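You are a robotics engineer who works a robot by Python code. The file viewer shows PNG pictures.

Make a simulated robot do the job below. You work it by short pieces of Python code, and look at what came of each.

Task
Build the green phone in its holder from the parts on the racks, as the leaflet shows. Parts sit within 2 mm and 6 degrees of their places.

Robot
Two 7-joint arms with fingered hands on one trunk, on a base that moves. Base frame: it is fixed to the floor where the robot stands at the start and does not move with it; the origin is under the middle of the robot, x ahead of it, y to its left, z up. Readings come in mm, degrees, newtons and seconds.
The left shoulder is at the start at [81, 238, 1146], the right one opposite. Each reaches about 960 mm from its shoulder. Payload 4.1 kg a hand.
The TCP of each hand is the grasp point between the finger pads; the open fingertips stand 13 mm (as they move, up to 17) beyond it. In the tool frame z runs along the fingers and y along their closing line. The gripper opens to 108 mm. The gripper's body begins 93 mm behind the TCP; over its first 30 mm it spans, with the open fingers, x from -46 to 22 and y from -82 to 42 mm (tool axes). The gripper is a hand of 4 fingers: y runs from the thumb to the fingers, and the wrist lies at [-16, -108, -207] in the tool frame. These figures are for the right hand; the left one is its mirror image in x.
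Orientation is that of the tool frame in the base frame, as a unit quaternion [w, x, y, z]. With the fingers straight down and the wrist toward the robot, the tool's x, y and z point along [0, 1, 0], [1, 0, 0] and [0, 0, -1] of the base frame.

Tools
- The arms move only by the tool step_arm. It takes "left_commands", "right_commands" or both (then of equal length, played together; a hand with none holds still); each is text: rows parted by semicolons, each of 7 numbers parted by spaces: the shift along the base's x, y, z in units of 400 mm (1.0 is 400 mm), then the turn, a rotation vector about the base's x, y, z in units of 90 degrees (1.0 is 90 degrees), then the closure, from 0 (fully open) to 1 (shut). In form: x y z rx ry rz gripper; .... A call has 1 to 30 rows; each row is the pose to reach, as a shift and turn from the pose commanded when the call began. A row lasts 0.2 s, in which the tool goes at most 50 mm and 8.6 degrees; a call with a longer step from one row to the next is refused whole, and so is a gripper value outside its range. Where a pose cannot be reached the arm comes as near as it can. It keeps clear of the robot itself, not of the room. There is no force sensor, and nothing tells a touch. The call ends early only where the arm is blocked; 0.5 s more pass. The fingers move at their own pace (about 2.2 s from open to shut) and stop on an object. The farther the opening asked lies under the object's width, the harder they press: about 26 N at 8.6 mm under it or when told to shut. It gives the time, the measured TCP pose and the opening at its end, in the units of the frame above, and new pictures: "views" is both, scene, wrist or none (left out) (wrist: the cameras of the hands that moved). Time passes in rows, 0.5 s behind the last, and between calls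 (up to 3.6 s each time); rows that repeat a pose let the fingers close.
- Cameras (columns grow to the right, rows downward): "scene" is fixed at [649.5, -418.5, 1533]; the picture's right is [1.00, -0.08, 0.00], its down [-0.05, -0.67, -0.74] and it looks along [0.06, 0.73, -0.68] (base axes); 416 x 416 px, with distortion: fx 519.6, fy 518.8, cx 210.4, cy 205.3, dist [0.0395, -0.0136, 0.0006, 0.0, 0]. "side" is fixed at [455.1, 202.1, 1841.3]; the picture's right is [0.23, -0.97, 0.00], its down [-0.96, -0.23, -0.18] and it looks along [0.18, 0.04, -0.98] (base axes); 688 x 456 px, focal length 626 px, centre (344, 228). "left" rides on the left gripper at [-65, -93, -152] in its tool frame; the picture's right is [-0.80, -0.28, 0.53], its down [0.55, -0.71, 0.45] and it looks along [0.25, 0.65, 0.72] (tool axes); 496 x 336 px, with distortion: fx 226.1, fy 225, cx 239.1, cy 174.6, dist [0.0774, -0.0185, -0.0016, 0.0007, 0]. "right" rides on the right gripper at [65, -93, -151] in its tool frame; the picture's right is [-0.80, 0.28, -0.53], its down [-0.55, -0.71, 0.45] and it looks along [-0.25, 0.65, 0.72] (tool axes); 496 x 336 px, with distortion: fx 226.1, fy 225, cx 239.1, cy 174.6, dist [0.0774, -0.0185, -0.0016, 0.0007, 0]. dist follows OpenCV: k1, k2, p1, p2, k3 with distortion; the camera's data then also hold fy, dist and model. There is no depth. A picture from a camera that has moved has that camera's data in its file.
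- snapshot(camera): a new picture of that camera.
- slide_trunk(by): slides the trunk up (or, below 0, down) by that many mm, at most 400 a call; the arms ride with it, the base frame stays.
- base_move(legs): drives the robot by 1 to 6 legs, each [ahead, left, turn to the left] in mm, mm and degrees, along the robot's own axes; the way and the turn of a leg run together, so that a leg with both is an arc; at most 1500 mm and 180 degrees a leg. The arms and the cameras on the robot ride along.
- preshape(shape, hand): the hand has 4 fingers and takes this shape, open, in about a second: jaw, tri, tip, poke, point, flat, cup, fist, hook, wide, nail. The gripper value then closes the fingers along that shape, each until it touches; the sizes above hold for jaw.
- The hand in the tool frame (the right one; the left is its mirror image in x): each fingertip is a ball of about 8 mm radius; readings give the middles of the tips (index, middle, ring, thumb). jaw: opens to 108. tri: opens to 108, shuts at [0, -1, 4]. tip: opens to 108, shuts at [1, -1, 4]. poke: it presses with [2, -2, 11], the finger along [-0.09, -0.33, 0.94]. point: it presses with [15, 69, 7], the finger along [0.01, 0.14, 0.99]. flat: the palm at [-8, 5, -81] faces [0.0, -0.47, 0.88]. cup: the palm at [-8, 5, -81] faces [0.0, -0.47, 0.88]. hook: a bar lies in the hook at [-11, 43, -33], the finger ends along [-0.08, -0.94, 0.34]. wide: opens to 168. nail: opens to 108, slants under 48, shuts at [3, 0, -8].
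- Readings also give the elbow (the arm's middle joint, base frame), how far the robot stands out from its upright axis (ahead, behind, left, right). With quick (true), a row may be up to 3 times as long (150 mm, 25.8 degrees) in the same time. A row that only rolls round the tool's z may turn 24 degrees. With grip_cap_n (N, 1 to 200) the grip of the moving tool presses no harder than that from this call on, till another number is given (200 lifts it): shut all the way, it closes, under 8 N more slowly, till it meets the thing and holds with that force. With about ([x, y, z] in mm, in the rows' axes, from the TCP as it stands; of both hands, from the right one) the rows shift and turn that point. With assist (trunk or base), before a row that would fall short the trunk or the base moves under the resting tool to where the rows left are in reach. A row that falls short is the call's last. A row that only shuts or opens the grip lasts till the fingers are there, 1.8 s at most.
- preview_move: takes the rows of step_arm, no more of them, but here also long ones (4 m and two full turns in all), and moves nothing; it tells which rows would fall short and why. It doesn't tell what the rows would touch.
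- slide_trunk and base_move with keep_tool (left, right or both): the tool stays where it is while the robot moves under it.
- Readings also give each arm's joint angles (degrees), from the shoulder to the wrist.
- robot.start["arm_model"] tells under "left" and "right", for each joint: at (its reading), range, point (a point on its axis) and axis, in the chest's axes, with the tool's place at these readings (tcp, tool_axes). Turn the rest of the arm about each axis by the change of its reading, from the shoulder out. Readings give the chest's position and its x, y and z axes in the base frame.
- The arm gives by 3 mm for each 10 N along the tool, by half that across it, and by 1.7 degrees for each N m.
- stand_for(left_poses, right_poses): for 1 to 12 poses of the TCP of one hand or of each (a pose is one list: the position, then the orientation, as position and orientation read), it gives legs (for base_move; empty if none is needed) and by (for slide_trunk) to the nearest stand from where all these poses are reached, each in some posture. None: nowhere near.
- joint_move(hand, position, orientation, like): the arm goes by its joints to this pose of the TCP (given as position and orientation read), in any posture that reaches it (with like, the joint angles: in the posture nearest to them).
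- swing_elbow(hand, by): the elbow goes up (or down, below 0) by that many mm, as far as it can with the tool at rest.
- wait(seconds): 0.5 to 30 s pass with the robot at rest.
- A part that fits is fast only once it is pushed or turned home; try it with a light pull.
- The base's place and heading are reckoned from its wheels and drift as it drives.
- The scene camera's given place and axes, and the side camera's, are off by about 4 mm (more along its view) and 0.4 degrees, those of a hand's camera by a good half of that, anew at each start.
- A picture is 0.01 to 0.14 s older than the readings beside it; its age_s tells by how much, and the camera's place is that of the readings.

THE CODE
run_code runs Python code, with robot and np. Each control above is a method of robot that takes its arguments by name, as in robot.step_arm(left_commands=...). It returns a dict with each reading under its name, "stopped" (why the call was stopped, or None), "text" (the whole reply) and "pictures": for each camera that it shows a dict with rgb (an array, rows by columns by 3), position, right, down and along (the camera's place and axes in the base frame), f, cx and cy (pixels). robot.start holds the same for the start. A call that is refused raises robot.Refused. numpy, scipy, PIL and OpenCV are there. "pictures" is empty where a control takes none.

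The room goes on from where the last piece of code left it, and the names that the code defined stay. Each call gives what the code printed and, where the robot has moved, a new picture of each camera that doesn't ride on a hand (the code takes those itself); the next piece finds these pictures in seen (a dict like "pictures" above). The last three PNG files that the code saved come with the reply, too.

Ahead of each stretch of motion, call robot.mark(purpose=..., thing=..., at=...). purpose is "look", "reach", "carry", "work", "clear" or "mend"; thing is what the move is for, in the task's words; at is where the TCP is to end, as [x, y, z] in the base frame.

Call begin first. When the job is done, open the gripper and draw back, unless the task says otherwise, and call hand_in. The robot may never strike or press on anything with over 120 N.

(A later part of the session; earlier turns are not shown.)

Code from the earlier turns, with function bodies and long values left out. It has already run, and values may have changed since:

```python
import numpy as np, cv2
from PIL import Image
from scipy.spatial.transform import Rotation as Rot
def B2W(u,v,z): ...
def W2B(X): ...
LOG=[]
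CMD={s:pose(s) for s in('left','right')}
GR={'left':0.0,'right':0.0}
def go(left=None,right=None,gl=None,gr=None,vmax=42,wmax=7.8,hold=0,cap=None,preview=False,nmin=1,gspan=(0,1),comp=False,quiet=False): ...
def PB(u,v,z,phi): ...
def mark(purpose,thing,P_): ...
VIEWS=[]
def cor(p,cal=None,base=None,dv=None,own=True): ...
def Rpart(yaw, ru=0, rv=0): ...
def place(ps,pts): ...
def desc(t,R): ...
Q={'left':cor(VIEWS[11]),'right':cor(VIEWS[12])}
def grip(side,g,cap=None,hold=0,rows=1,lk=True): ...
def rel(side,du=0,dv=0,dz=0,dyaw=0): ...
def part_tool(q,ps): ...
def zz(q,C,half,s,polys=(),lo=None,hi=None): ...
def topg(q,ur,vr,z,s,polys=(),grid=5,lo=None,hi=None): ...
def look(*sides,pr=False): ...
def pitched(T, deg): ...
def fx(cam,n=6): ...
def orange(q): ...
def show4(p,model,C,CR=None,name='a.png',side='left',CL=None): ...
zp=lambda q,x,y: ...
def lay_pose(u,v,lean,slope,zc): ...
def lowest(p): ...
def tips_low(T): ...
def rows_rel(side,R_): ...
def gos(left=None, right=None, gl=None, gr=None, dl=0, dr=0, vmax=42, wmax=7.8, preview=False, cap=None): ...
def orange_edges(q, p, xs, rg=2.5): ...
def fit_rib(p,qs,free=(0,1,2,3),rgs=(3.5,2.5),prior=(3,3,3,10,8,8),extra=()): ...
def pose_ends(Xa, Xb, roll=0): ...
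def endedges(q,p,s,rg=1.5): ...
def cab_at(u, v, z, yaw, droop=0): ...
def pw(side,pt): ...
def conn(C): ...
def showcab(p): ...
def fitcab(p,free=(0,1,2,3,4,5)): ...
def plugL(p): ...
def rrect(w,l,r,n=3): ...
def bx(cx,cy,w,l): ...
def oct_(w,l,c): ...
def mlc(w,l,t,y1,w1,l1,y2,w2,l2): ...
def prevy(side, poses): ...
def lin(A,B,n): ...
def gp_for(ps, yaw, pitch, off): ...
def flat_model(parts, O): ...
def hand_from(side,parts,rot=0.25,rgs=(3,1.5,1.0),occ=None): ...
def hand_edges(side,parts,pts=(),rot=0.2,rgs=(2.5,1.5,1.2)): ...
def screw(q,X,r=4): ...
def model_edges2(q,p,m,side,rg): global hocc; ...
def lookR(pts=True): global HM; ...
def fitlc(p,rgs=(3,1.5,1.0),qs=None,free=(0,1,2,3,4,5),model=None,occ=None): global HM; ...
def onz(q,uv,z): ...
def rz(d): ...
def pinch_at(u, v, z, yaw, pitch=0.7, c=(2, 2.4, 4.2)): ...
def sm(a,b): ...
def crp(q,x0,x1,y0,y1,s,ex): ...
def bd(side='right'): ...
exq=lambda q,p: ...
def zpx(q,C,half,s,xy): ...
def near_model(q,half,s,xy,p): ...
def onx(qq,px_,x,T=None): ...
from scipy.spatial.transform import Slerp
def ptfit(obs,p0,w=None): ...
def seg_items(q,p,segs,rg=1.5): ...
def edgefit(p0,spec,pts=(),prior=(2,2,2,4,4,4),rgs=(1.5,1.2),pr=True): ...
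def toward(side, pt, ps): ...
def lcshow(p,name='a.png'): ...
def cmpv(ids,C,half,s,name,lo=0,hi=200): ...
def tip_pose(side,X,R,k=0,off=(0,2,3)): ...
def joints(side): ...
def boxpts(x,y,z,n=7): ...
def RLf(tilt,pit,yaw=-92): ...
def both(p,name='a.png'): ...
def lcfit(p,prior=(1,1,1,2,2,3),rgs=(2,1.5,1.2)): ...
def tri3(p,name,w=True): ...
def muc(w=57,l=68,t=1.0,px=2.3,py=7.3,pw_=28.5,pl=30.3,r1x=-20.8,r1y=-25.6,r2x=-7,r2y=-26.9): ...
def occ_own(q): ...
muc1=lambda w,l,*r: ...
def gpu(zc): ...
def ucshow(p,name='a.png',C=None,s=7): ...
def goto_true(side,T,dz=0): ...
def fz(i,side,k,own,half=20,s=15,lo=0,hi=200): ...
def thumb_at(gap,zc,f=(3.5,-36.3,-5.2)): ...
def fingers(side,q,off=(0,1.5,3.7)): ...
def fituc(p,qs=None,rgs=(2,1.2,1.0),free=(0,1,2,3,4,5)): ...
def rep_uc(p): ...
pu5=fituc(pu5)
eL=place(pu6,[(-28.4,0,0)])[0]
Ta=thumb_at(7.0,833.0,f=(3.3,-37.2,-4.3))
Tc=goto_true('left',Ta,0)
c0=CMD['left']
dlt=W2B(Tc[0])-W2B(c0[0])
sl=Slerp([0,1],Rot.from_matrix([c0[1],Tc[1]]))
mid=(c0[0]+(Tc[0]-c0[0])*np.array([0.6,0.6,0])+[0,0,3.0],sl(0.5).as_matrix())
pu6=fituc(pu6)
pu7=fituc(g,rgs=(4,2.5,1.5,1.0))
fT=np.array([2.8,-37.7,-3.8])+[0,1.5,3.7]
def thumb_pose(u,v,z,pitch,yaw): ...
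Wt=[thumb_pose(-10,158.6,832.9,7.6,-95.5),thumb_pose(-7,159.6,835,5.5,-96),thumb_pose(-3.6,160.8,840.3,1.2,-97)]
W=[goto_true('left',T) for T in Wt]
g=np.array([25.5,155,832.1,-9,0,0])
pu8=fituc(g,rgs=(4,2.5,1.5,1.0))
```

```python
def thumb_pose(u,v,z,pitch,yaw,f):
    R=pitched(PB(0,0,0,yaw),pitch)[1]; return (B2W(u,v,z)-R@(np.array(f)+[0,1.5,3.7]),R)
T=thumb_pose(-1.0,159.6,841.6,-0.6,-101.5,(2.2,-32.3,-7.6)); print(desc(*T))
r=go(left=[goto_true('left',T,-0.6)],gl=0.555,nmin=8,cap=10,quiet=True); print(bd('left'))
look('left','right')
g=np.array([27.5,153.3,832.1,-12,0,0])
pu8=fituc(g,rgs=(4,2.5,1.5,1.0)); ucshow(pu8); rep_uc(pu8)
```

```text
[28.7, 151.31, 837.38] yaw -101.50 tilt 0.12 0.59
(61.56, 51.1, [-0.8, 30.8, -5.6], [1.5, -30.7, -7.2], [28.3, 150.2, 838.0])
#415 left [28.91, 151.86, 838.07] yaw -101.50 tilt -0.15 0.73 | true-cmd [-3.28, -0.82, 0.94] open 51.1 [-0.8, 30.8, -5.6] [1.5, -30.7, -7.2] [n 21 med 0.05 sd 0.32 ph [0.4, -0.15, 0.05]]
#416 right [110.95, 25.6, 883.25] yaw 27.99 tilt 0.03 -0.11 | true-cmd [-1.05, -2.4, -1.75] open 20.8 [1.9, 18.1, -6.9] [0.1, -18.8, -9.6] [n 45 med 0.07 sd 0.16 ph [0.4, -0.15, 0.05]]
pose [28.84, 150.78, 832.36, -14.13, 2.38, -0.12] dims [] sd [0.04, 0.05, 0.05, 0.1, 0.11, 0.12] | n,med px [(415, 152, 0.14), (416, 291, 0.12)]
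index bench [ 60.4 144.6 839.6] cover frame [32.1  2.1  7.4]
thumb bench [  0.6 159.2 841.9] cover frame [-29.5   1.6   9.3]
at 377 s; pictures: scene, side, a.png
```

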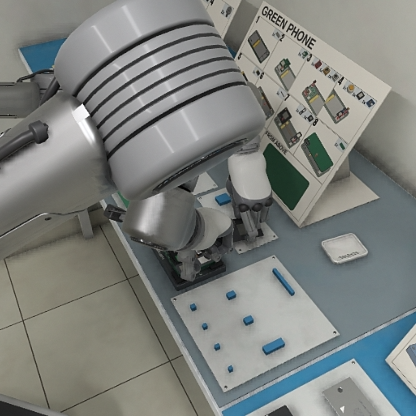

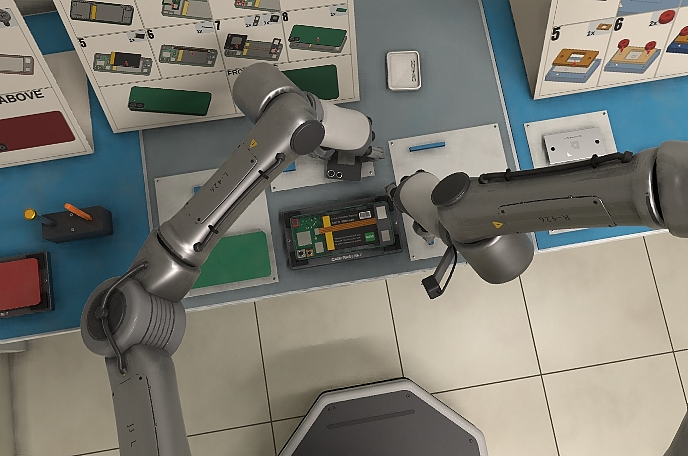

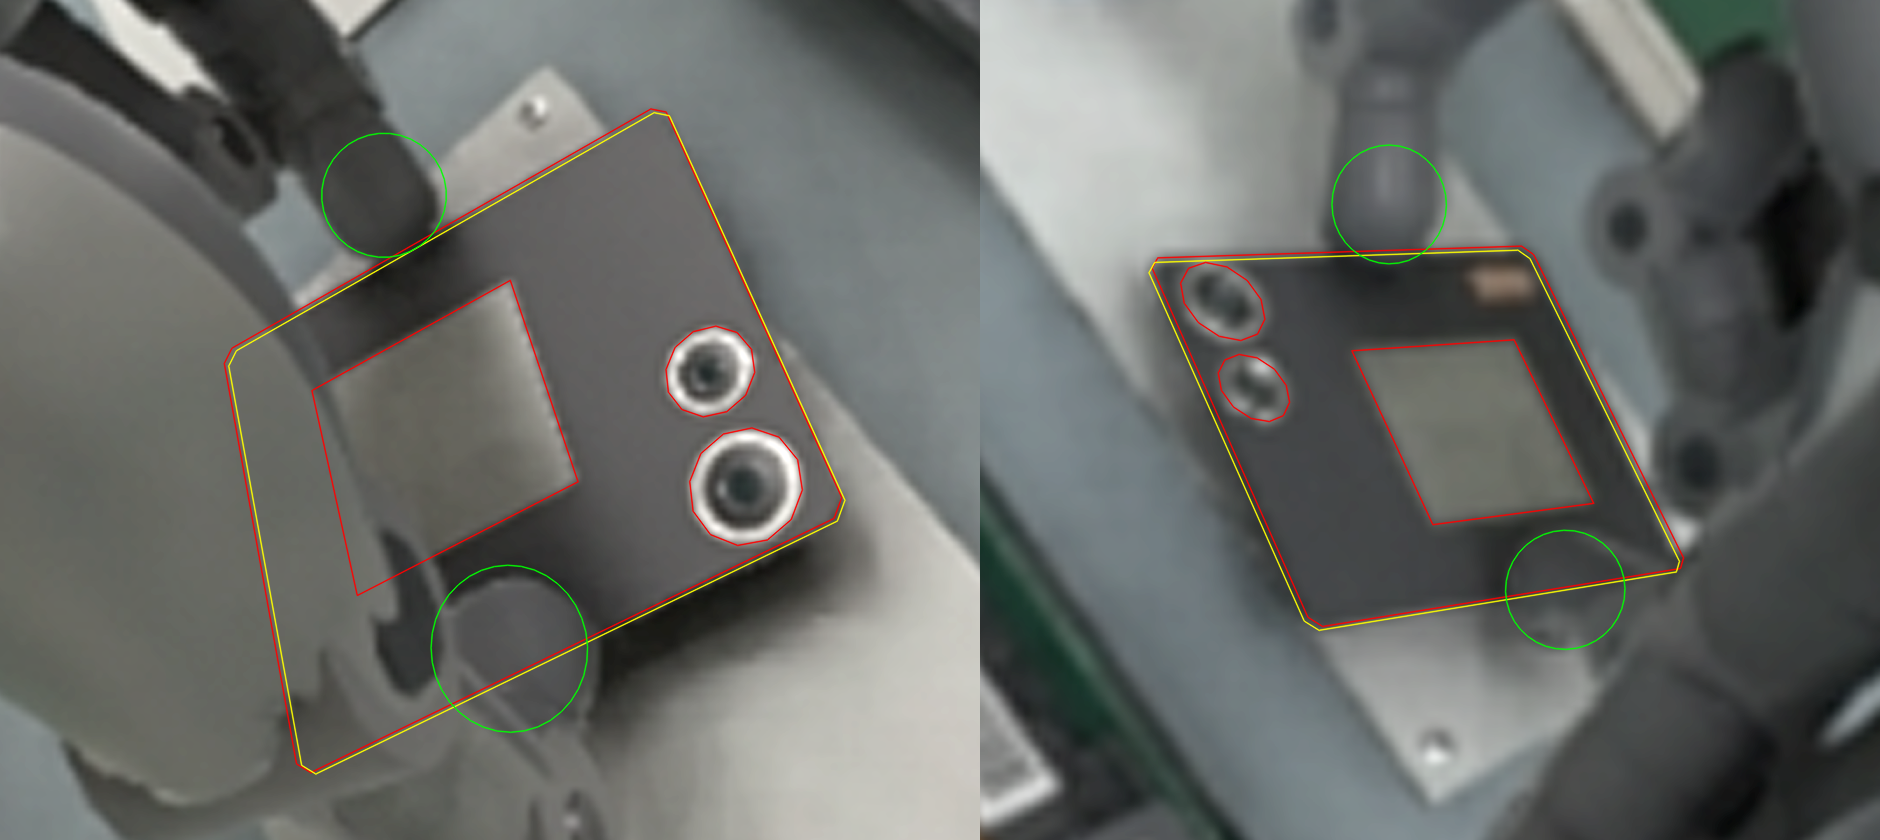

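```python
T=pitched(rel('left',0,0,0.5),1.2)
r=go(left=[T],gl=0.615,nmin=6,hold=3,cap=2.5,quiet=True); print(bd('left'))
look('left','right')
pu8=fituc(pu8,rgs=(3,2,1.5,1.0)); ucshow(pu8); rep_uc(pu8)
```

```text
(56.21, 40.8, [-0.4, 27.3, -8.6], [0.2, -28.9, -7.9], [30.6, 150.4, 837.6])
#417 left [29.7, 151.41, 838.02] yaw -101.57 tilt -0.34 -0.07 | true-cmd [-2.5, -1.27, 0.39] open 40.8 [-0.4, 27.3, -8.6] [0.2, -28.9, -7.9] [n 19 med 0.03 sd 0.43 ph [0.4, -0.15, 0.05]]
#418 right [110.85, 25.54, 883.48] yaw 28.00 tilt 0.02 -0.10 | true-cmd [-1.15, -2.46, -1.52] open 20.8 [1.9, 18.1, -6.9] [0.1, -18.8, -9.6] [n 43 med 0.08 sd 0.17 ph [0.4, -0.15, 0.05]]
pose [28.13, 150.48, 832.19, -12.8, -0.13, 0.09] dims [] sd [0.04, 0.04, 0.05, 0.11, 0.1, 0.12] | n,med px [(417, 151, 0.13), (418, 264, 0.12)]
index bench [ 57.8 145.3 843. ] cover frame [30.1  1.5 10.8]
thumb bench [  2.9 157.1 842.2] cover frame [-26.1   0.9   9.9]
at 379 s; pictures: scene, side, a.png
```

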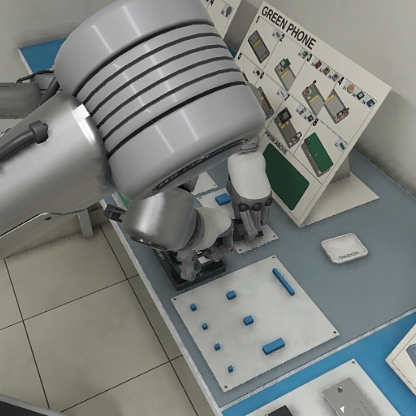

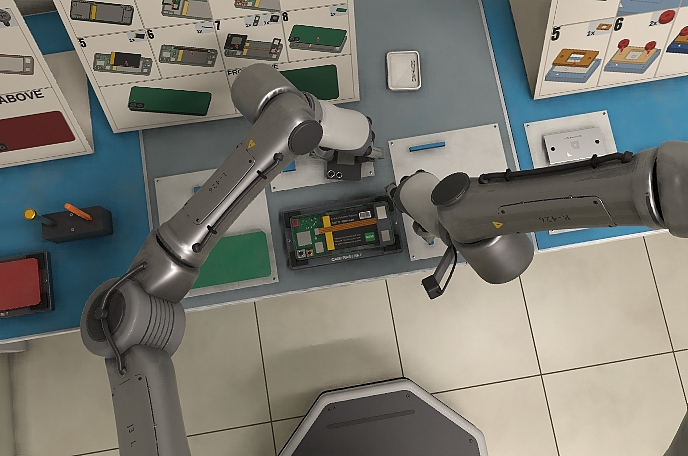

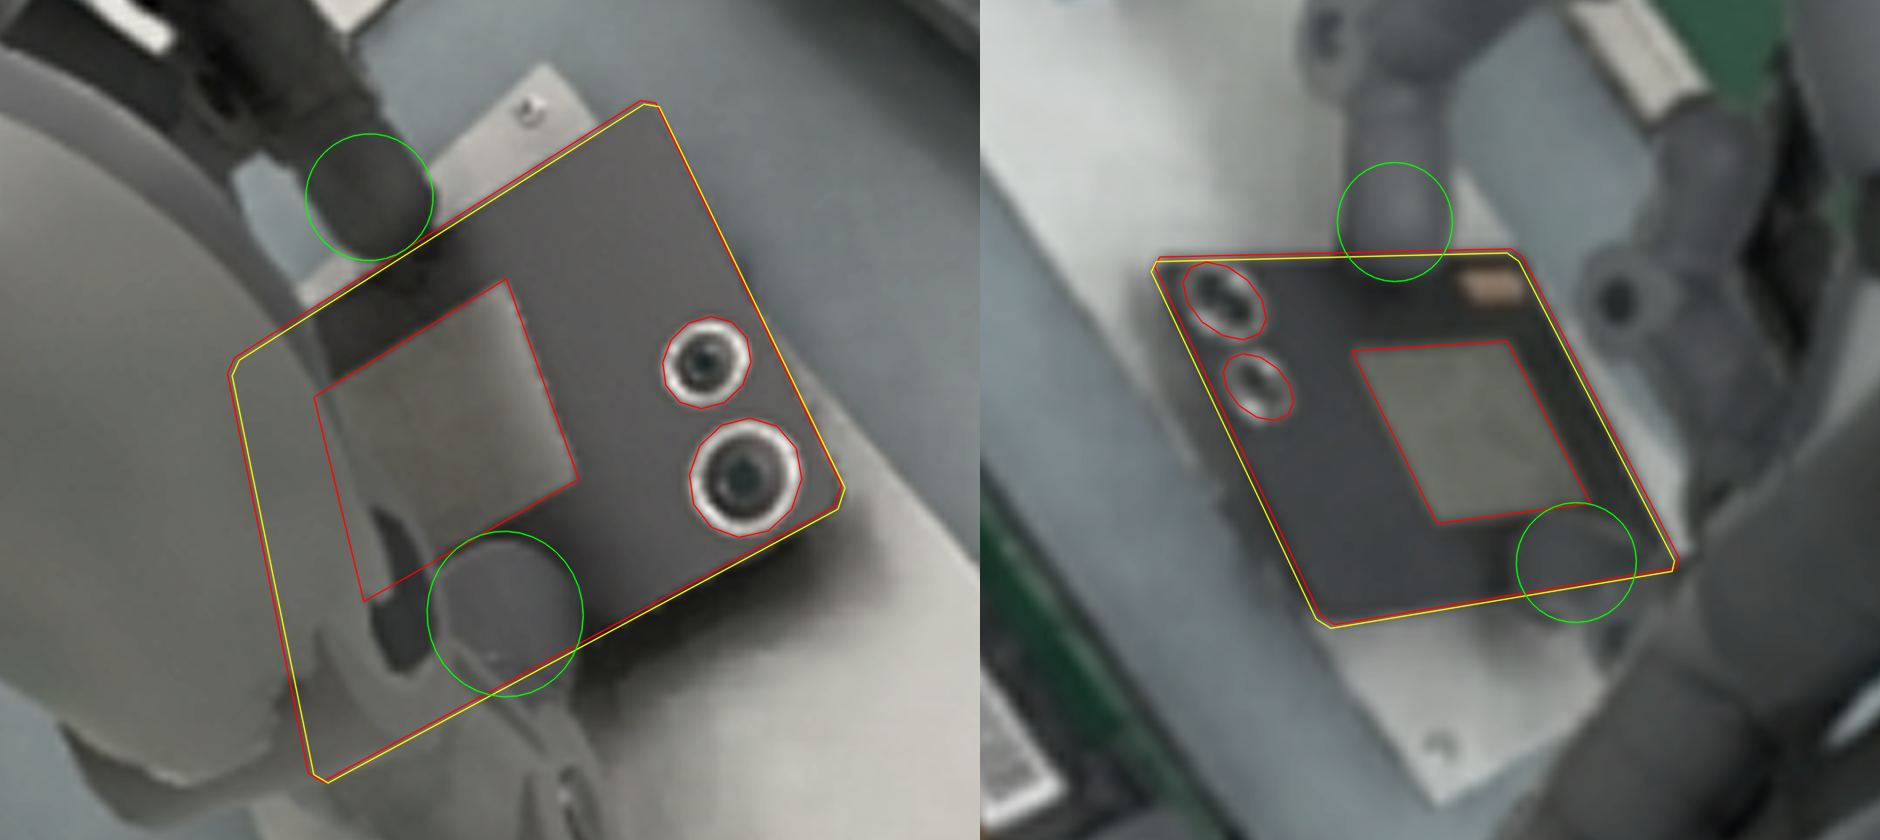

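```python
mark('carry','upper cover',PB(-46,32,851,-89.7))
ptU=part_tool(Q['left'],pu8)
rows_rel('left',[(0,0,z,0.615) for z in (1,2.3,3.8,5)]); print(bd('left'))
look('left','right')
for g in (pu8,pw('left',ptU)):
    pu9=fituc(g,rgs=(3,2,1.5,1.0))
ucshow(pu9); rep_uc(pu9)
```

```text
(56.63, 41.9, [-0.4, 27.3, -8.6], [1.1, -29.3, -9.5], [29.4, 150.2, 842.8])
#419 left [29.31, 151.43, 843.65] yaw -101.51 tilt -0.20 -0.09 | true-cmd [-2.89, -1.25, 1.02] open 41.9 [-0.4, 27.3, -8.6] [1.1, -29.3, -9.5] [n 20 med 0.05 sd 0.32 ph [0.4, -0.15, 0.05]]
#420 right [110.91, 25.55, 883.34] yaw 27.99 tilt 0.04 -0.12 | true-cmd [-1.09, -2.45, -1.66] open 20.8 [1.9, 18.1, -6.9] [0.1, -18.8, -9.6] [n 46 med 0.07 sd 0.16 ph [0.4, -0.15, 0.05]]
pose [28.16, 150.61, 832.06, -12.93, -0.06, -0.17] dims [] sd [0.04, 0.04, 0.05, 0.1, 0.1, 0.11] | n,med px [(419, 152, 0.12), (420, 283, 0.12)]
pose [28.18, 150.61, 832.07, -12.95, -0.06, -0.19] dims [] sd [0.04, 0.04, 0.05, 0.1, 0.11, 0.11] | n,med px [(419, 152, 0.13), (420, 282, 0.12)]
index bench [ 57.4 145.3 848.6] cover frame [29.8  1.4 16.4]
thumb bench [  2.3 158.1 849.4] cover frame [-26.9   1.5  17.4]
at 380 s; pictures: scene, side, a.png
```

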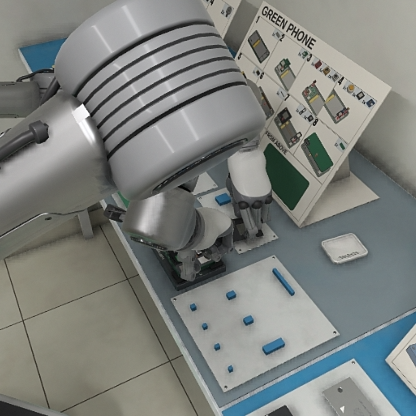

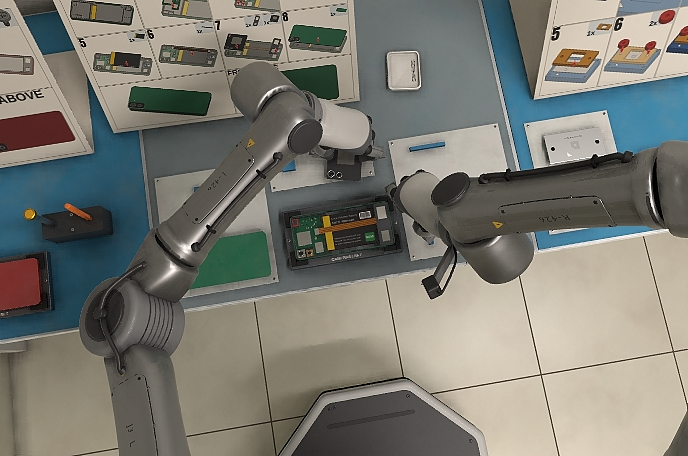

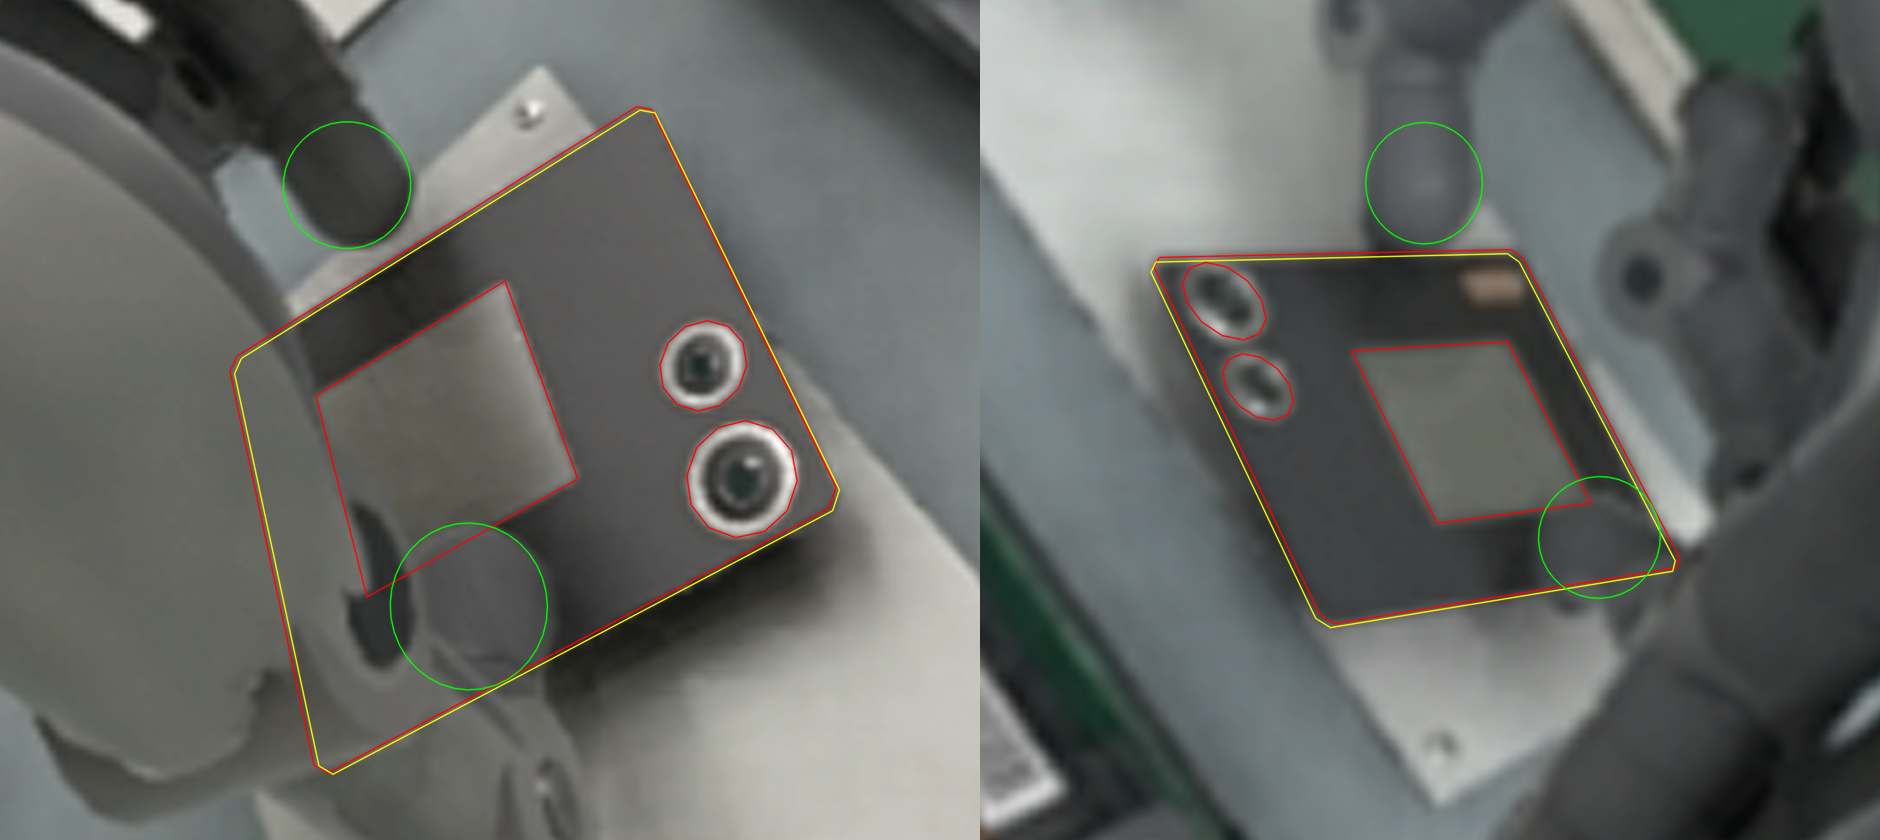

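```python
for i,(st,cm,gr) in enumerate(LOG):
    if st['left_shape']!='nail' and 120<st['clock']<260:
        f=st['left_fingertips']
        print(i,st['clock'],st['left_shape'],st['left_opening'],round(gr['left'],2),W2B(np.array(st['left_position'])).round(1).tolist(),f[0],f[1],f[3])
print([(p['id'],round(p['t'],1),p['st']['left_opening']) for p in VIEWS if p['cam']=='left' and 18<p['t']<31])
```

```text
79 150.4 tri 99.8 0.08 [-212.7, 129.1, 843.4] [-8.9, 56.9, 4.2] [10.0, 57.6, 4.6] [6.7, -56.9, 4.2]
80 151.1 tri 89.8 0.17 [-213.2, 129.5, 843.5] [-8.9, 52.6, 3.4] [10.1, 52.4, 4.5] [5.3, -51.2, 3.7]
81 153.5 tri 79.6 0.36 [-207.8, 127.4, 867.5] [-8.7, 46.5, 4.5] [9.1, 46.8, 3.8] [4.5, -48.9, 3.1]
82 156.2 tri 69.8 0.36 [17.8, 29.3, 858.2] [-8.1, 41.6, 4.0] [8.7, 41.6, 4.0] [5.2, -42.5, 3.1]
83 159.5 tri 69.8 0.36 [-184.1, 96.5, 883.3] [-8.1, 41.6, 4.0] [8.7, 41.6, 4.0] [5.2, -42.5, 3.1]
92 192.7 tri 98.5 0.12 [-199.4, 128.3, 839.8] [-9.2, 51.9, 6.1] [10.0, 54.7, 4.0] [7.4, -55.2, 2.9]
93 195.2 tri 80.7 0.36 [-193.3, 126.3, 864.1] [-8.7, 50.0, 4.0] [9.1, 49.8, 4.0] [4.6, -46.4, 1.9]
94 199.5 tri 80.7 0.36 [15.6, 28.8, 861.1] [-8.7, 50.0, 4.0] [9.1, 49.8, 4.0] [4.6, -46.4, 1.9]
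95 200.9 tri 80.6 0.36 [14.8, 30.8, 857.3] [-8.7, 50.0, 4.0] [9.1, 49.8, 4.0] [4.6, -48.3, 3.3]
96 201.6 tri 80.3 0.36 [16.5, 30.2, 856.4] [-8.7, 50.0, 4.0] [9.1, 49.8, 4.0] [4.6, -48.3, 3.3]
97 202.4 tri 80.3 0.36 [14.0, 29.6, 857.2] [-8.7, 50.0, 4.0] [9.1, 49.8, 4.0] [4.6, -48.3, 3.3]
98 205.8 tri 71.1 0.35 [14.3, 156.8, 871.1] [-8.6, 44.0, 4.9] [9.9, 42.5, 4.2] [3.4, -42.6, 3.4]
99 207.1 tri 71.0 0.35 [14.4, 156.7, 871.1] [-9.0, 42.7, 4.9] [9.6, 42.8, 3.3] [5.1, -43.5, 2.4]
100 208.4 tri 71.0 0.35 [14.3, 156.6, 871.1] [-9.0, 42.7, 4.9] [9.6, 42.8, 3.3] [5.1, -43.5, 2.4]
101 210.3 tri 71.0 0.35 [14.3, 156.6, 871.1] [-9.0, 42.7, 4.9] [9.6, 42.8, 3.3] [5.1, -43.5, 2.4]
102 211.7 tri 71.0 0.35 [14.3, 156.7, 871.1] [-9.0, 42.7, 4.9] [9.6, 42.8, 3.3] [5.1, -43.5, 2.4]
103 212.7 tri 71.0 0.35 [14.4, 156.7, 871.0] [-9.0, 42.7, 4.9] [9.6, 42.8, 3.3] [5.1, -43.5, 2.4]
104 214.4 tri 71.0 0.35 [14.3, 156.6, 871.1] [-9.0, 42.7, 4.9] [9.6, 42.8, 3.3] [5.1, -43.5, 2.4]
105 215.9 tri 71.0 0.35 [13.6, 155.4, 872.9] [-9.0, 42.7, 4.9] [9.6, 42.8, 3.3] [5.1, -43.5, 2.4]
106 217.1 tri 71.0 0.35 [14.1, 156.9, 872.6] [-9.0, 42.7, 4.9] [9.6, 42.8, 3.3] [5.1, -43.5, 2.4]
107 219.2 tri 71.0 0.35 [14.3, 156.9, 872.6] [-9.0, 42.7, 4.9] [9.6, 42.8, 3.3] [5.1, -43.5, 2.4]
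108 220.1 tri 71.0 0.35 [14.2, 156.9, 872.5] [-9.0, 42.7, 4.9] [9.6, 42.8, 3.3] [5.1, -43.5, 2.4]
109 223.1 tri 71.0 0.35 [14.3, 156.7, 872.6] [-9.0, 42.7, 4.9] [9.6, 42.8, 3.3] [5.1, -43.5, 2.4]
110 224.5 tri 71.0 0.35 [14.2, 156.7, 872.5] [-9.0, 42.7, 4.9] [9.6, 42.8, 3.3] [5.1, -43.5, 2.4]
111 225.2 tri 71.0 0.35 [14.3, 156.6, 872.5] [-9.0, 42.7, 4.9] [9.6, 42.8, 3.3] [5.1, -43.5, 2.4]
112 228.5 tri 71.0 0.35 [14.3, 156.6, 872.6] [-9.0, 42.7, 4.9] [9.6, 42.8, 3.3] [5.1, -43.5, 2.4]
113 229.0 tri 71.0 0.35 [14.4, 156.6, 872.6] [-9.0, 42.7, 4.9] [9.6, 42.8, 3.3] [5.1, -43.5, 2.4]
114 229.5 tri 71.0 0.35 [14.3, 156.7, 872.5] [-9.0, 42.7, 4.9] [9.6, 42.8, 3.3] [5.1, -43.5, 2.4]
115 232.7 tri 71.0 0.35 [14.3, 156.8, 872.5] [-9.0, 42.7, 4.9] [9.6, 42.8, 3.3] [5.1, -43.5, 2.4]
116 236.8 tri 71.0 0.35 [14.2, 157.1, 872.7] [-9.0, 42.7, 4.9] [9.6, 42.8, 3.3] [5.1, -43.5, 2.4]
117 239.6 tri 38.3 0.65 [120.1, 107.0, 920.7] [-8.9, 27.4, 2.8] [9.0, 26.3, 4.6] [1.8, -26.8, 2.9]
118 241.1 tri 28.6 0.74 [138.5, 98.7, 902.2] [-9.4, 21.8, 4.0] [9.0, 20.9, 3.9] [0.6, -21.2, 2.8]
119 246.5 tri 0.0 1.0 [138.3, 98.8, 902.2] [-9.3, 5.6, 4.5] [9.1, 4.3, 4.7] [-0.8, -8.7, 2.9]
120 249.0 tri 0.0 1.0 [124.7, 103.5, 843.3] [-8.5, 6.7, 2.4] [9.1, 4.3, 4.7] [-0.8, -8.7, 2.9]
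121 250.1 tri 0.0 1.0 [126.0, 102.0, 841.7] [-8.5, 6.7, 2.4] [9.1, 4.3, 4.7] [-0.8, -8.7, 2.9]
122 257.5 tri 18.8 0.82 [3.5, 157.4, 874.2] [-8.7, 17.4, 4.2] [9.3, 17.2, 3.5] [1.1, -18.6, 3.2]
[(17, 18.4, 53.8), (20, 19.6, 53.8), (22, 21.3, 38.1), (24, 22.5, 37.3), (26, 24.7, 36.9), (28, 25.9, 36.9), (30, 27.2, 37.3), (32, 28.3, 35.9), (34, 29.6, 35.1), (36, 30.5, 35.1)]
at 380 s; pictures: none, as the robot has not moved
```

```python
mark('mend','upper cover: grip it anew with the nails',PB(28,151,837.6,-103))
Tg=gp_for(np.r_[W2B(place(pu9,[(0,0.3,0)])[0]),0,0,0],-90+pu9[3],0.9,(0.6,1.2,5.55)); print(desc(*Tg))
Tc=goto_true('left',Tg,-0.6)
c0=CMD['left']; sl=Slerp([0,1],Rot.from_matrix([c0[1],Tc[1]]))
mid=(c0[0]+(Tc[0]-c0[0])*np.array([0.8,0.8,0])+[0,0,0.5],sl(0.8).as_matrix())
r=go(left=[mid],gl=0.48,nmin=3,cap=10,quiet=True); print(bd('left'))
r=go(left=[Tc],nmin=4,quiet=True); print(bd('left'))
look('left','right')
pu9=fituc(pu9,rgs=(3,2,1.5,1.0)); ucshow(pu9); rep_uc(pu9)
```

```text
[26.85, 150.6, 837.6] yaw -102.95 tilt -0.20 -0.88
(72.25, 54.8, [-0.5, 36.0, -2.9], [2.9, -36.1, -6.0], [28.8, 150.3, 843.8])
(72.28, 56.1, [-0.5, 36.0, -2.9], [2.4, -36.2, -4.7], [28.1, 150.3, 835.1])
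#421 left [27.29, 151.55, 835.99] yaw -102.87 tilt -0.08 -1.16 | true-cmd [-2.45, -0.3, 0.01] open 56.1 [-0.5, 36.0, -2.9] [2.4, -36.2, -4.7] [n 18 med 0.04 sd 0.43 ph [0.4, -0.15, 0.05]]
#422 right [110.9, 25.56, 883.49] yaw 28.01 tilt 0.00 -0.10 | true-cmd [-1.1, -2.44, -1.51] open 20.8 [1.9, 18.1, -6.9] [0.1, -18.8, -9.6] [n 42 med 0.07 sd 0.17 ph [0.4, -0.15, 0.05]]
pose [28.23, 150.53, 832.03, -13.0, -0.0, -0.08] dims [] sd [0.04, 0.04, 0.05, 0.1, 0.1, 0.12] | n,med px [(421, 144, 0.13), (422, 298, 0.13)]
index bench [ 63.7 142.7 835.9] cover frame [36.4  0.4  3.9]
thumb bench [ -6.  161.6 836.3] cover frame [-35.9   3.1   4.3]
at 383 s; pictures: scene, side, a.png
```

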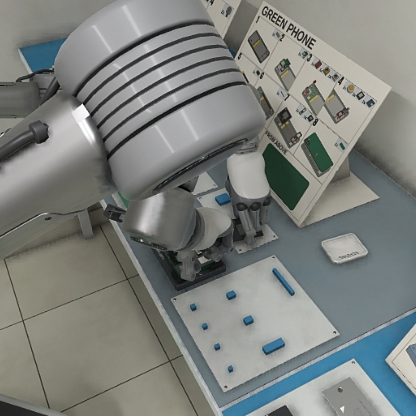

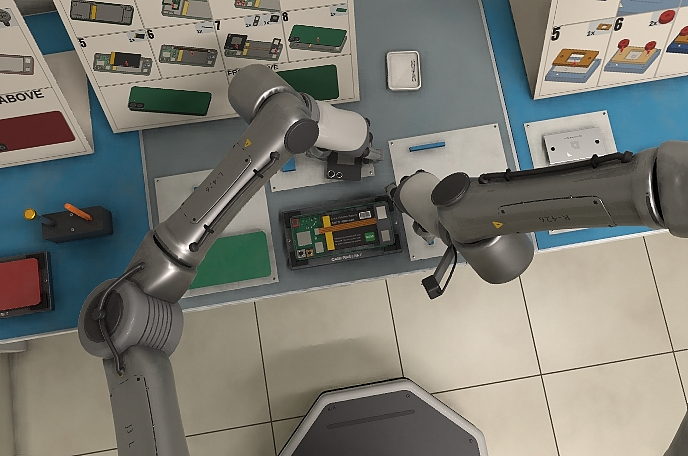

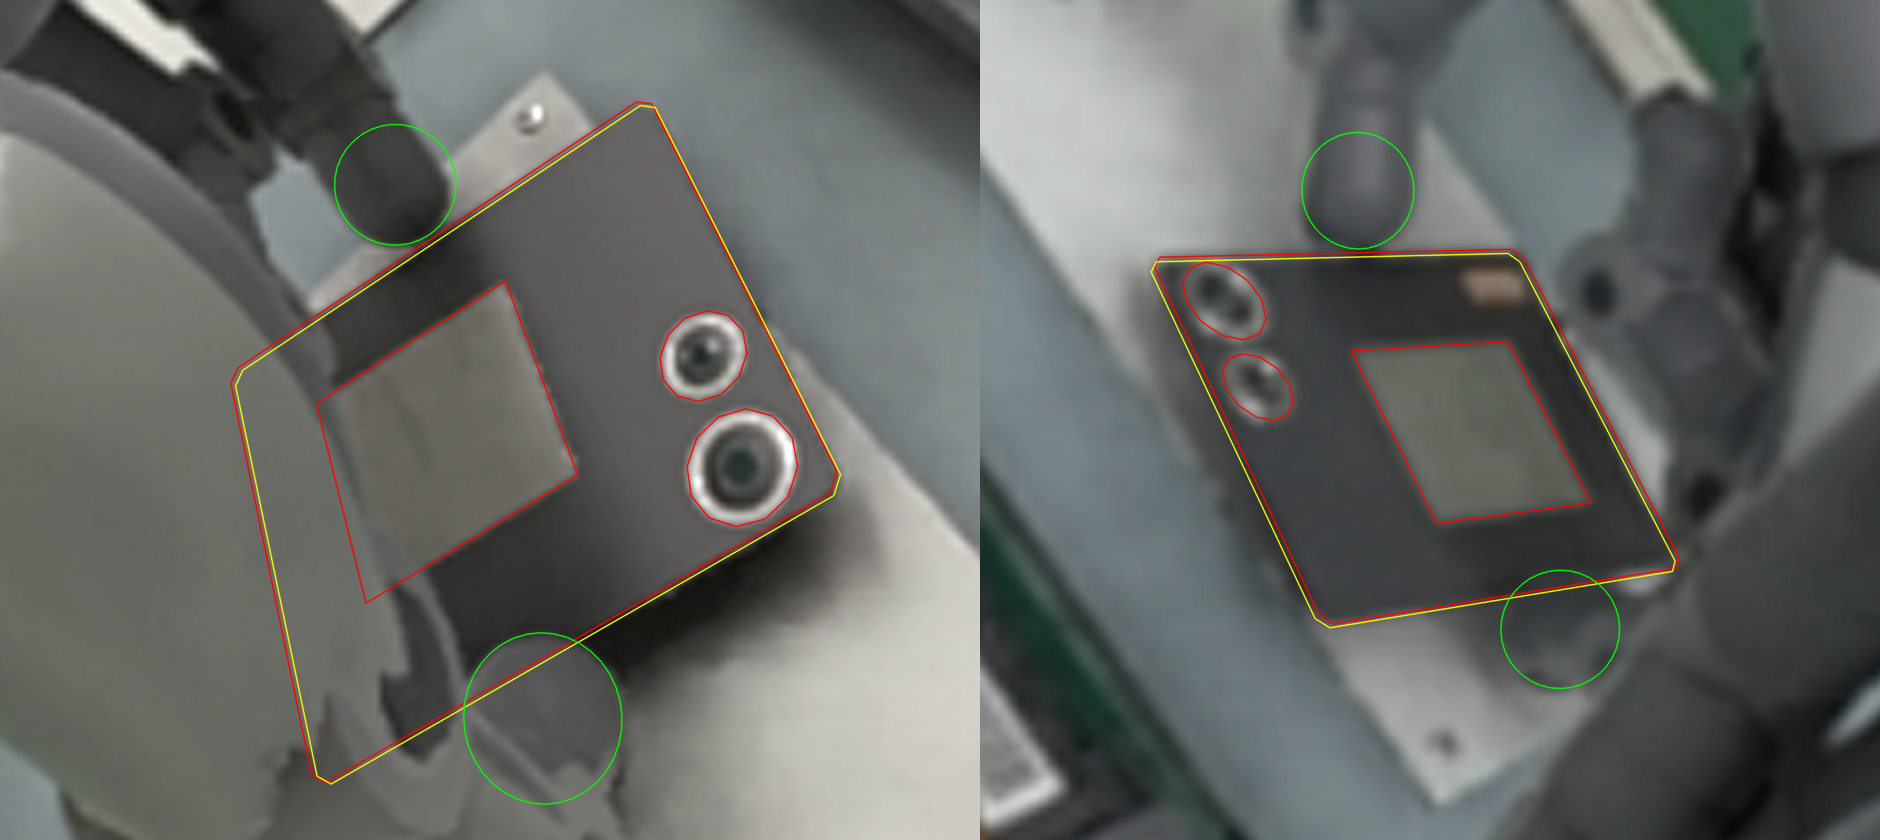

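```python
r=go(left=[rel('left',0,0,1.5)],nmin=2,quiet=True); print(bd('left'))
look('left','right')
pu9=fituc(pu9); rep_uc(pu9)
a,Rp=part_tool(Q['left'],fituc(pu9,qs=[Q['left']],free=(0,1,2,3))); print(a.round(2))
```

```text
(72.28, 56.1, [-0.5, 36.0, -2.9], [2.4, -36.2, -4.7], [27.8, 150.3, 837.8])
#423 left [26.99, 150.72, 837.6] yaw -102.85 tilt -0.06 -1.21 | true-cmd [-2.75, -1.13, 0.12] open 56.1 [-0.5, 36.0, -2.9] [2.4, -36.2, -4.7] [n 22 med 0.03 sd 0.33 ph [0.4, -0.15, 0.05]]
#424 right [110.92, 25.63, 883.35] yaw 28.00 tilt 0.01 -0.10 | true-cmd [-1.08, -2.37, -1.65] open 20.8 [1.9, 18.1, -6.9] [0.1, -18.8, -9.6] [n 46 med 0.08 sd 0.16 ph [0.4, -0.15, 0.05]]
pose [28.22, 150.56, 831.98, -12.99, 0.04, -0.07] dims [] sd [0.04, 0.04, 0.05, 0.1, 0.1, 0.11] | n,med px [(423, 138, 0.12), (424, 296, 0.12)]
index bench [ 63.5 141.9 837.6] cover frame [36.3 -0.5  5.6]
thumb bench [ -6.3 160.8 837.9] cover frame [-35.9   2.2   5.9]
pose [28.23, 150.6, 831.81, -12.74, 0.04, -0.07] dims [] sd [0.15, 0.06, 0.23, 0.13] | n,med px [(423, 137, 0.13)]
[0.1 1.1 5.8]
at 383 s; pictures: scene, side
```

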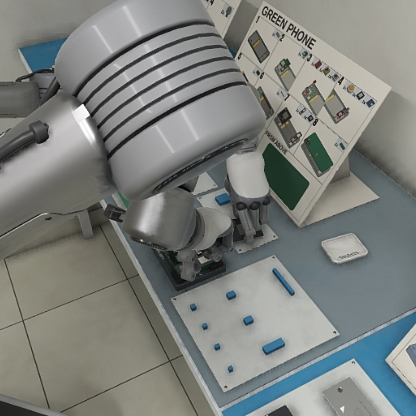

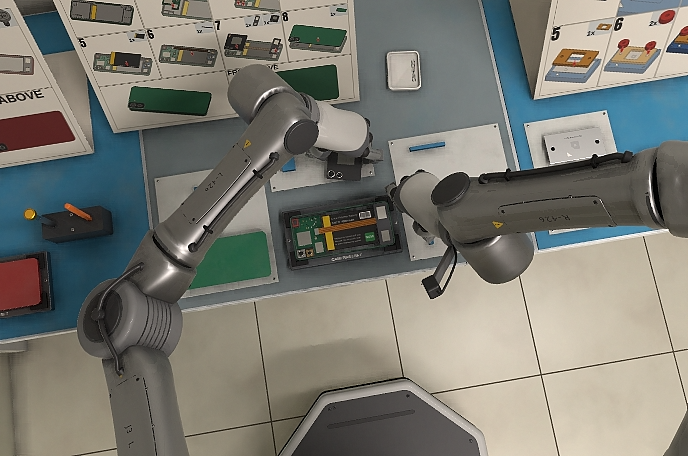

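```python
for k,v in list(globals().items()):
    if isinstance(v,tuple) and len(v)==2 and isinstance(v[0],np.ndarray) and v[0].shape==(3,) and isinstance(v[1],np.ndarray) and v[1].shape==(3,3) and np.abs(v[0]).max()<80:
        print(k,v[0].round(2),np.degrees(Rot.from_matrix(v[1]).as_euler('xyz')).round(1))
q26=cor(VIEWS[26]); print(desc(*q26['tool']))
Image.fromarray(np.hstack([zz(cor(VIEWS[i]),cor(VIEWS[26])['tool'][0],(55,50),8,lo=0,hi=200) for i in (26,27)])).save('a.png')
```

```text
pt_red [3.7 3.3 2.5] [179.8   5.9 178. ]
pt_b [-3.9 -3.2  5.1] [-172.5   -0.    90.3]
ptS [2.7 2.7 2.5] [176.8   3.8 175.9]
ptG [1.1 3.8 2.4] [-179.3    6.5  178.9]
ptM [0.7 2.1 2.8] [179.8  -0.1 180. ]
ptB [0.2 2.5 3.5] [177.4   2.5 177.4]
ptK [0.3 1.6 3.2] [177.4  24.4 177.3]
ptb [1.4 1.6 4.5] [-179.8   -1.    90.3]
ptn [ 1.8  0.2 -0.6] [180.   0. 180.]
ptc [1.6 1.3 2.9] [ 178.1    0.3 -179.7]
ptu [-51.7   3.1   0.5] [177.7   4.  179.4]
ptL [-24.3   9.9  -1.1] [-172.   -14.1  -84.5]
ptR [54.   0.1 10.9] [178.2   8.9 176.8]
pt0 [2.4 3.  1. ] [179.8   2.8 -90.1]
ptl [-18.6   0.4   2.6] [-179.8   -0.6  -82.3]
ptl2 [-18.1   1.7   8.1] [177.4  -2.8 -88.1]
ptU0 [19.3 -2.4  7.4] [179.7  -0.4  91.6]
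ptU [-1.2 -1.4  5.8] [-179.8   -0.2   91.2]
[-47.03, 36.99, 857.59] yaw -89.24 tilt -5.36 3.71
at 383 s; pictures: a.png
```

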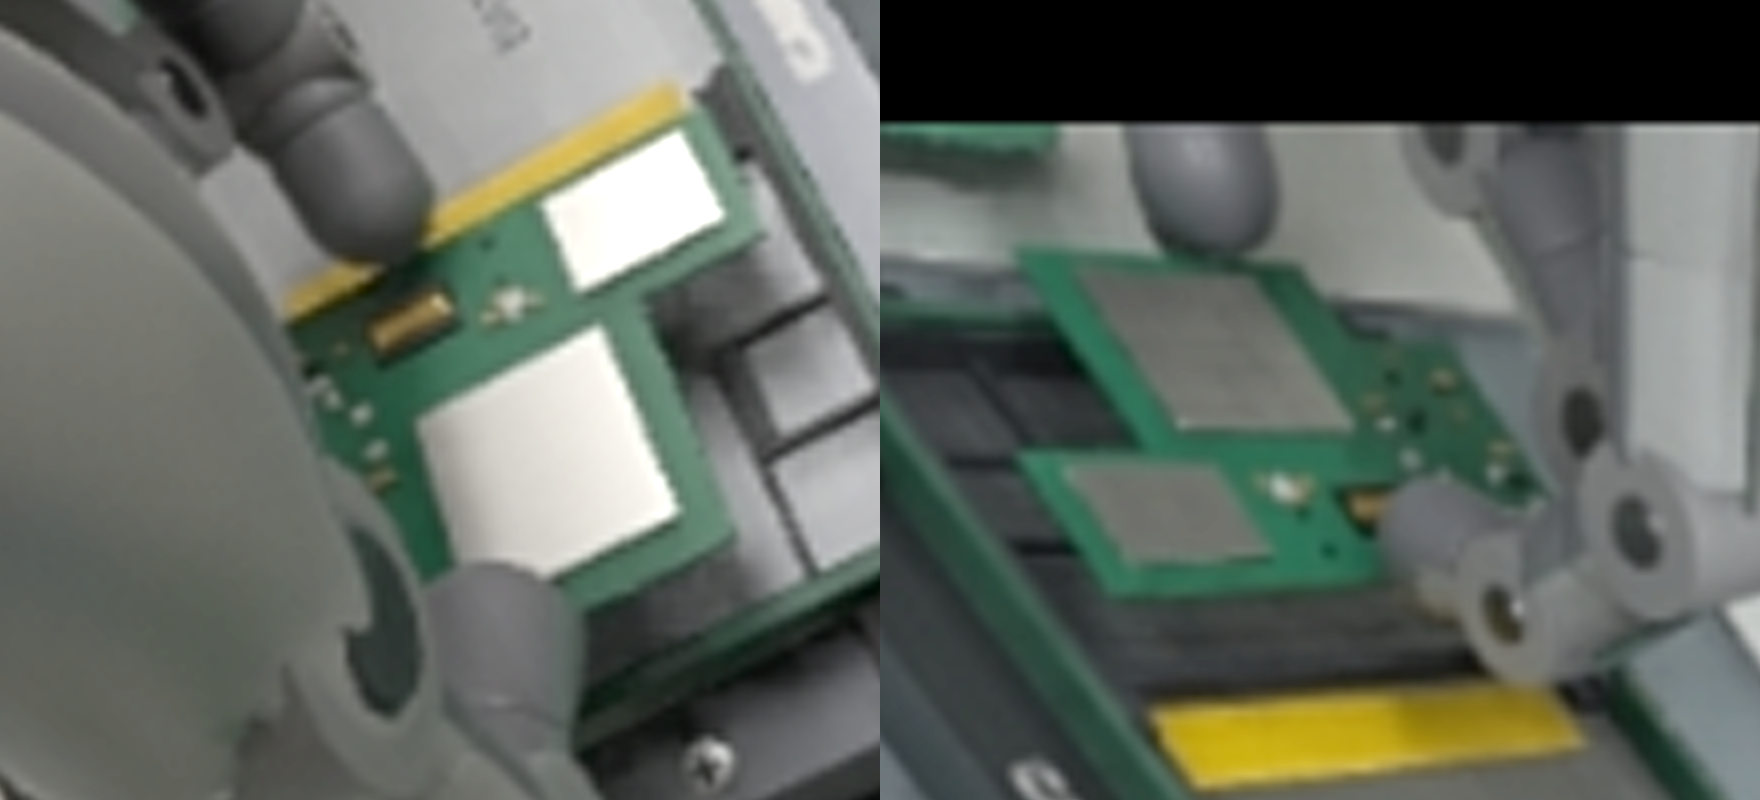

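```python
import inspect
print(pu9, GR)
bd('left')
```

```text
[ 28.2 150.6 832.  -13.    0.   -0.1] {'left': 0.48, 'right': 0.8}
at 383 s; pictures: none, as the robot has not moved
```

```python
look('left','right')
print(bd('left'))
rep_uc(pu9)
ucshow(pu9)
print(Q['left'].keys())
```

```text
#425 left [27.01, 150.72, 837.59] yaw -102.86 tilt -0.06 -1.21 | true-cmd [-2.73, -1.13, 0.12] open 56.1 [-0.5, 36.0, -2.9] [2.4, -36.2, -4.7] [n 22 med 0.04 sd 0.33 ph [0.4, -0.15, 0.05]]
#426 right [110.91, 25.63, 883.35] yaw 28.00 tilt 0.01 -0.10 | true-cmd [-1.09, -2.37, -1.65] open 20.8 [1.9, 18.1, -6.9] [0.1, -18.8, -9.6] [n 46 med 0.08 sd 0.16 ph [0.4, -0.15, 0.05]]
(72.28, 56.1, [-0.5, 36.0, -2.9], [2.4, -36.2, -4.7], [27.8, 150.3, 837.8])
index bench [ 63.5 141.9 837.6] cover frame [36.3 -0.5  5.6]
thumb bench [ -6.3 160.8 837.9] cover frame [-35.9   2.2   5.9]
dict_keys(['position', 'right', 'down', 'along', 'f', 'cx', 'cy', 'fy', 'dist', 'model', 'age_s', 'rgb', 'cam', 'st', 't', 'id', 'tool', 'info', 'score'])
at 383 s; pictures: a.png
```

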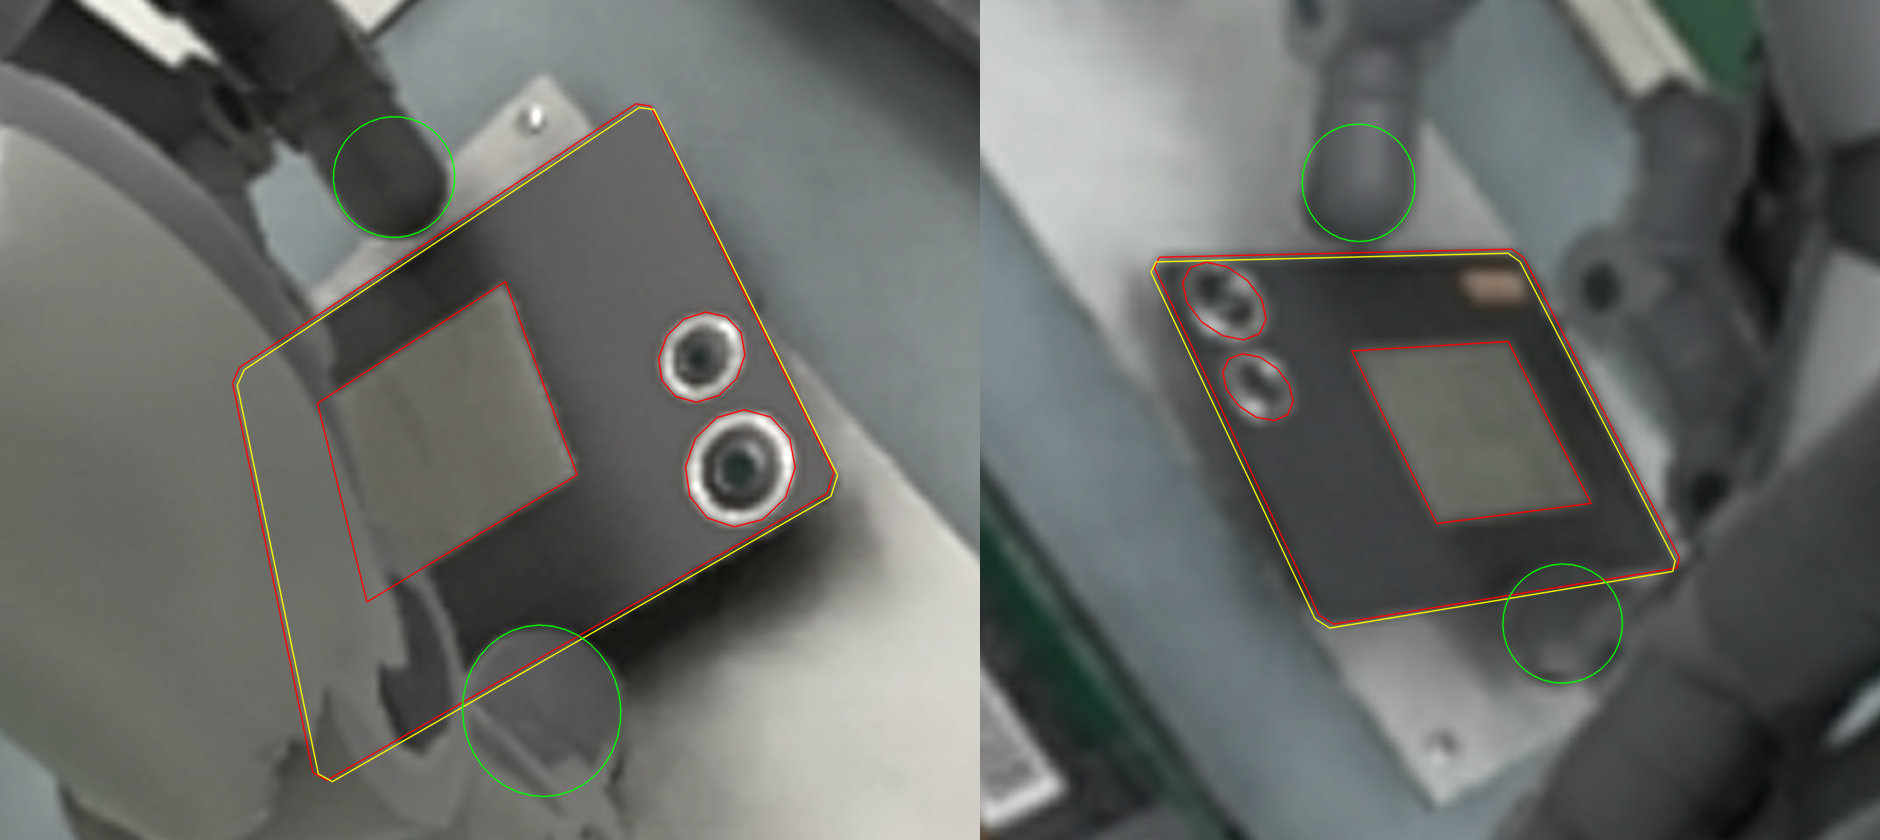

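```python
mark('reach','upper black cover',Q['left']['tool'])
r=grip('left',0.58,cap=2.5,hold=2)
print(r['stopped'],bd('left'))
pu10=fituc(pu9.copy()); print(pu10.round(2))
rep_uc(pu10); ucshow(pu10)
```

```text
#427 left [27.13, 150.56, 837.62] yaw -102.88 tilt -0.09 -1.18 | true-cmd [-2.62, -1.29, 0.15] open 50.7 [-0.2, 31.4, -6.0] [2.1, -32.5, -7.7] [n 20 med 0.05 sd 0.43 ph [0.4, -0.15, 0.05]]
#428 right [110.91, 25.57, 883.37] yaw 28.00 tilt 0.02 -0.10 | true-cmd [-1.09, -2.43, -1.63] open 20.8 [1.9, 18.1, -6.9] [0.1, -18.8, -9.6] [n 45 med 0.08 sd 0.17 ph [0.4, -0.15, 0.05]]
None (63.96, 50.7, [-0.2, 31.4, -6.0], [2.1, -32.5, -7.7], [27.8, 150.3, 837.7])
pose [28.68, 150.33, 832.06, -13.34, -0.0, 0.14] dims [] sd [0.04, 0.04, 0.05, 0.1, 0.1, 0.12] | n,med px [(427, 139, 0.14), (428, 289, 0.13)]
[ 28.7 150.3 832.1 -13.3  -0.    0.1]
index bench [ 59.1 143.  840.6] cover frame [31.3 -0.1  8.6]
thumb bench [ -2.7 159.5 841. ] cover frame [-32.7   1.7   8.9]
at 385 s; pictures: scene, side, a.png
```

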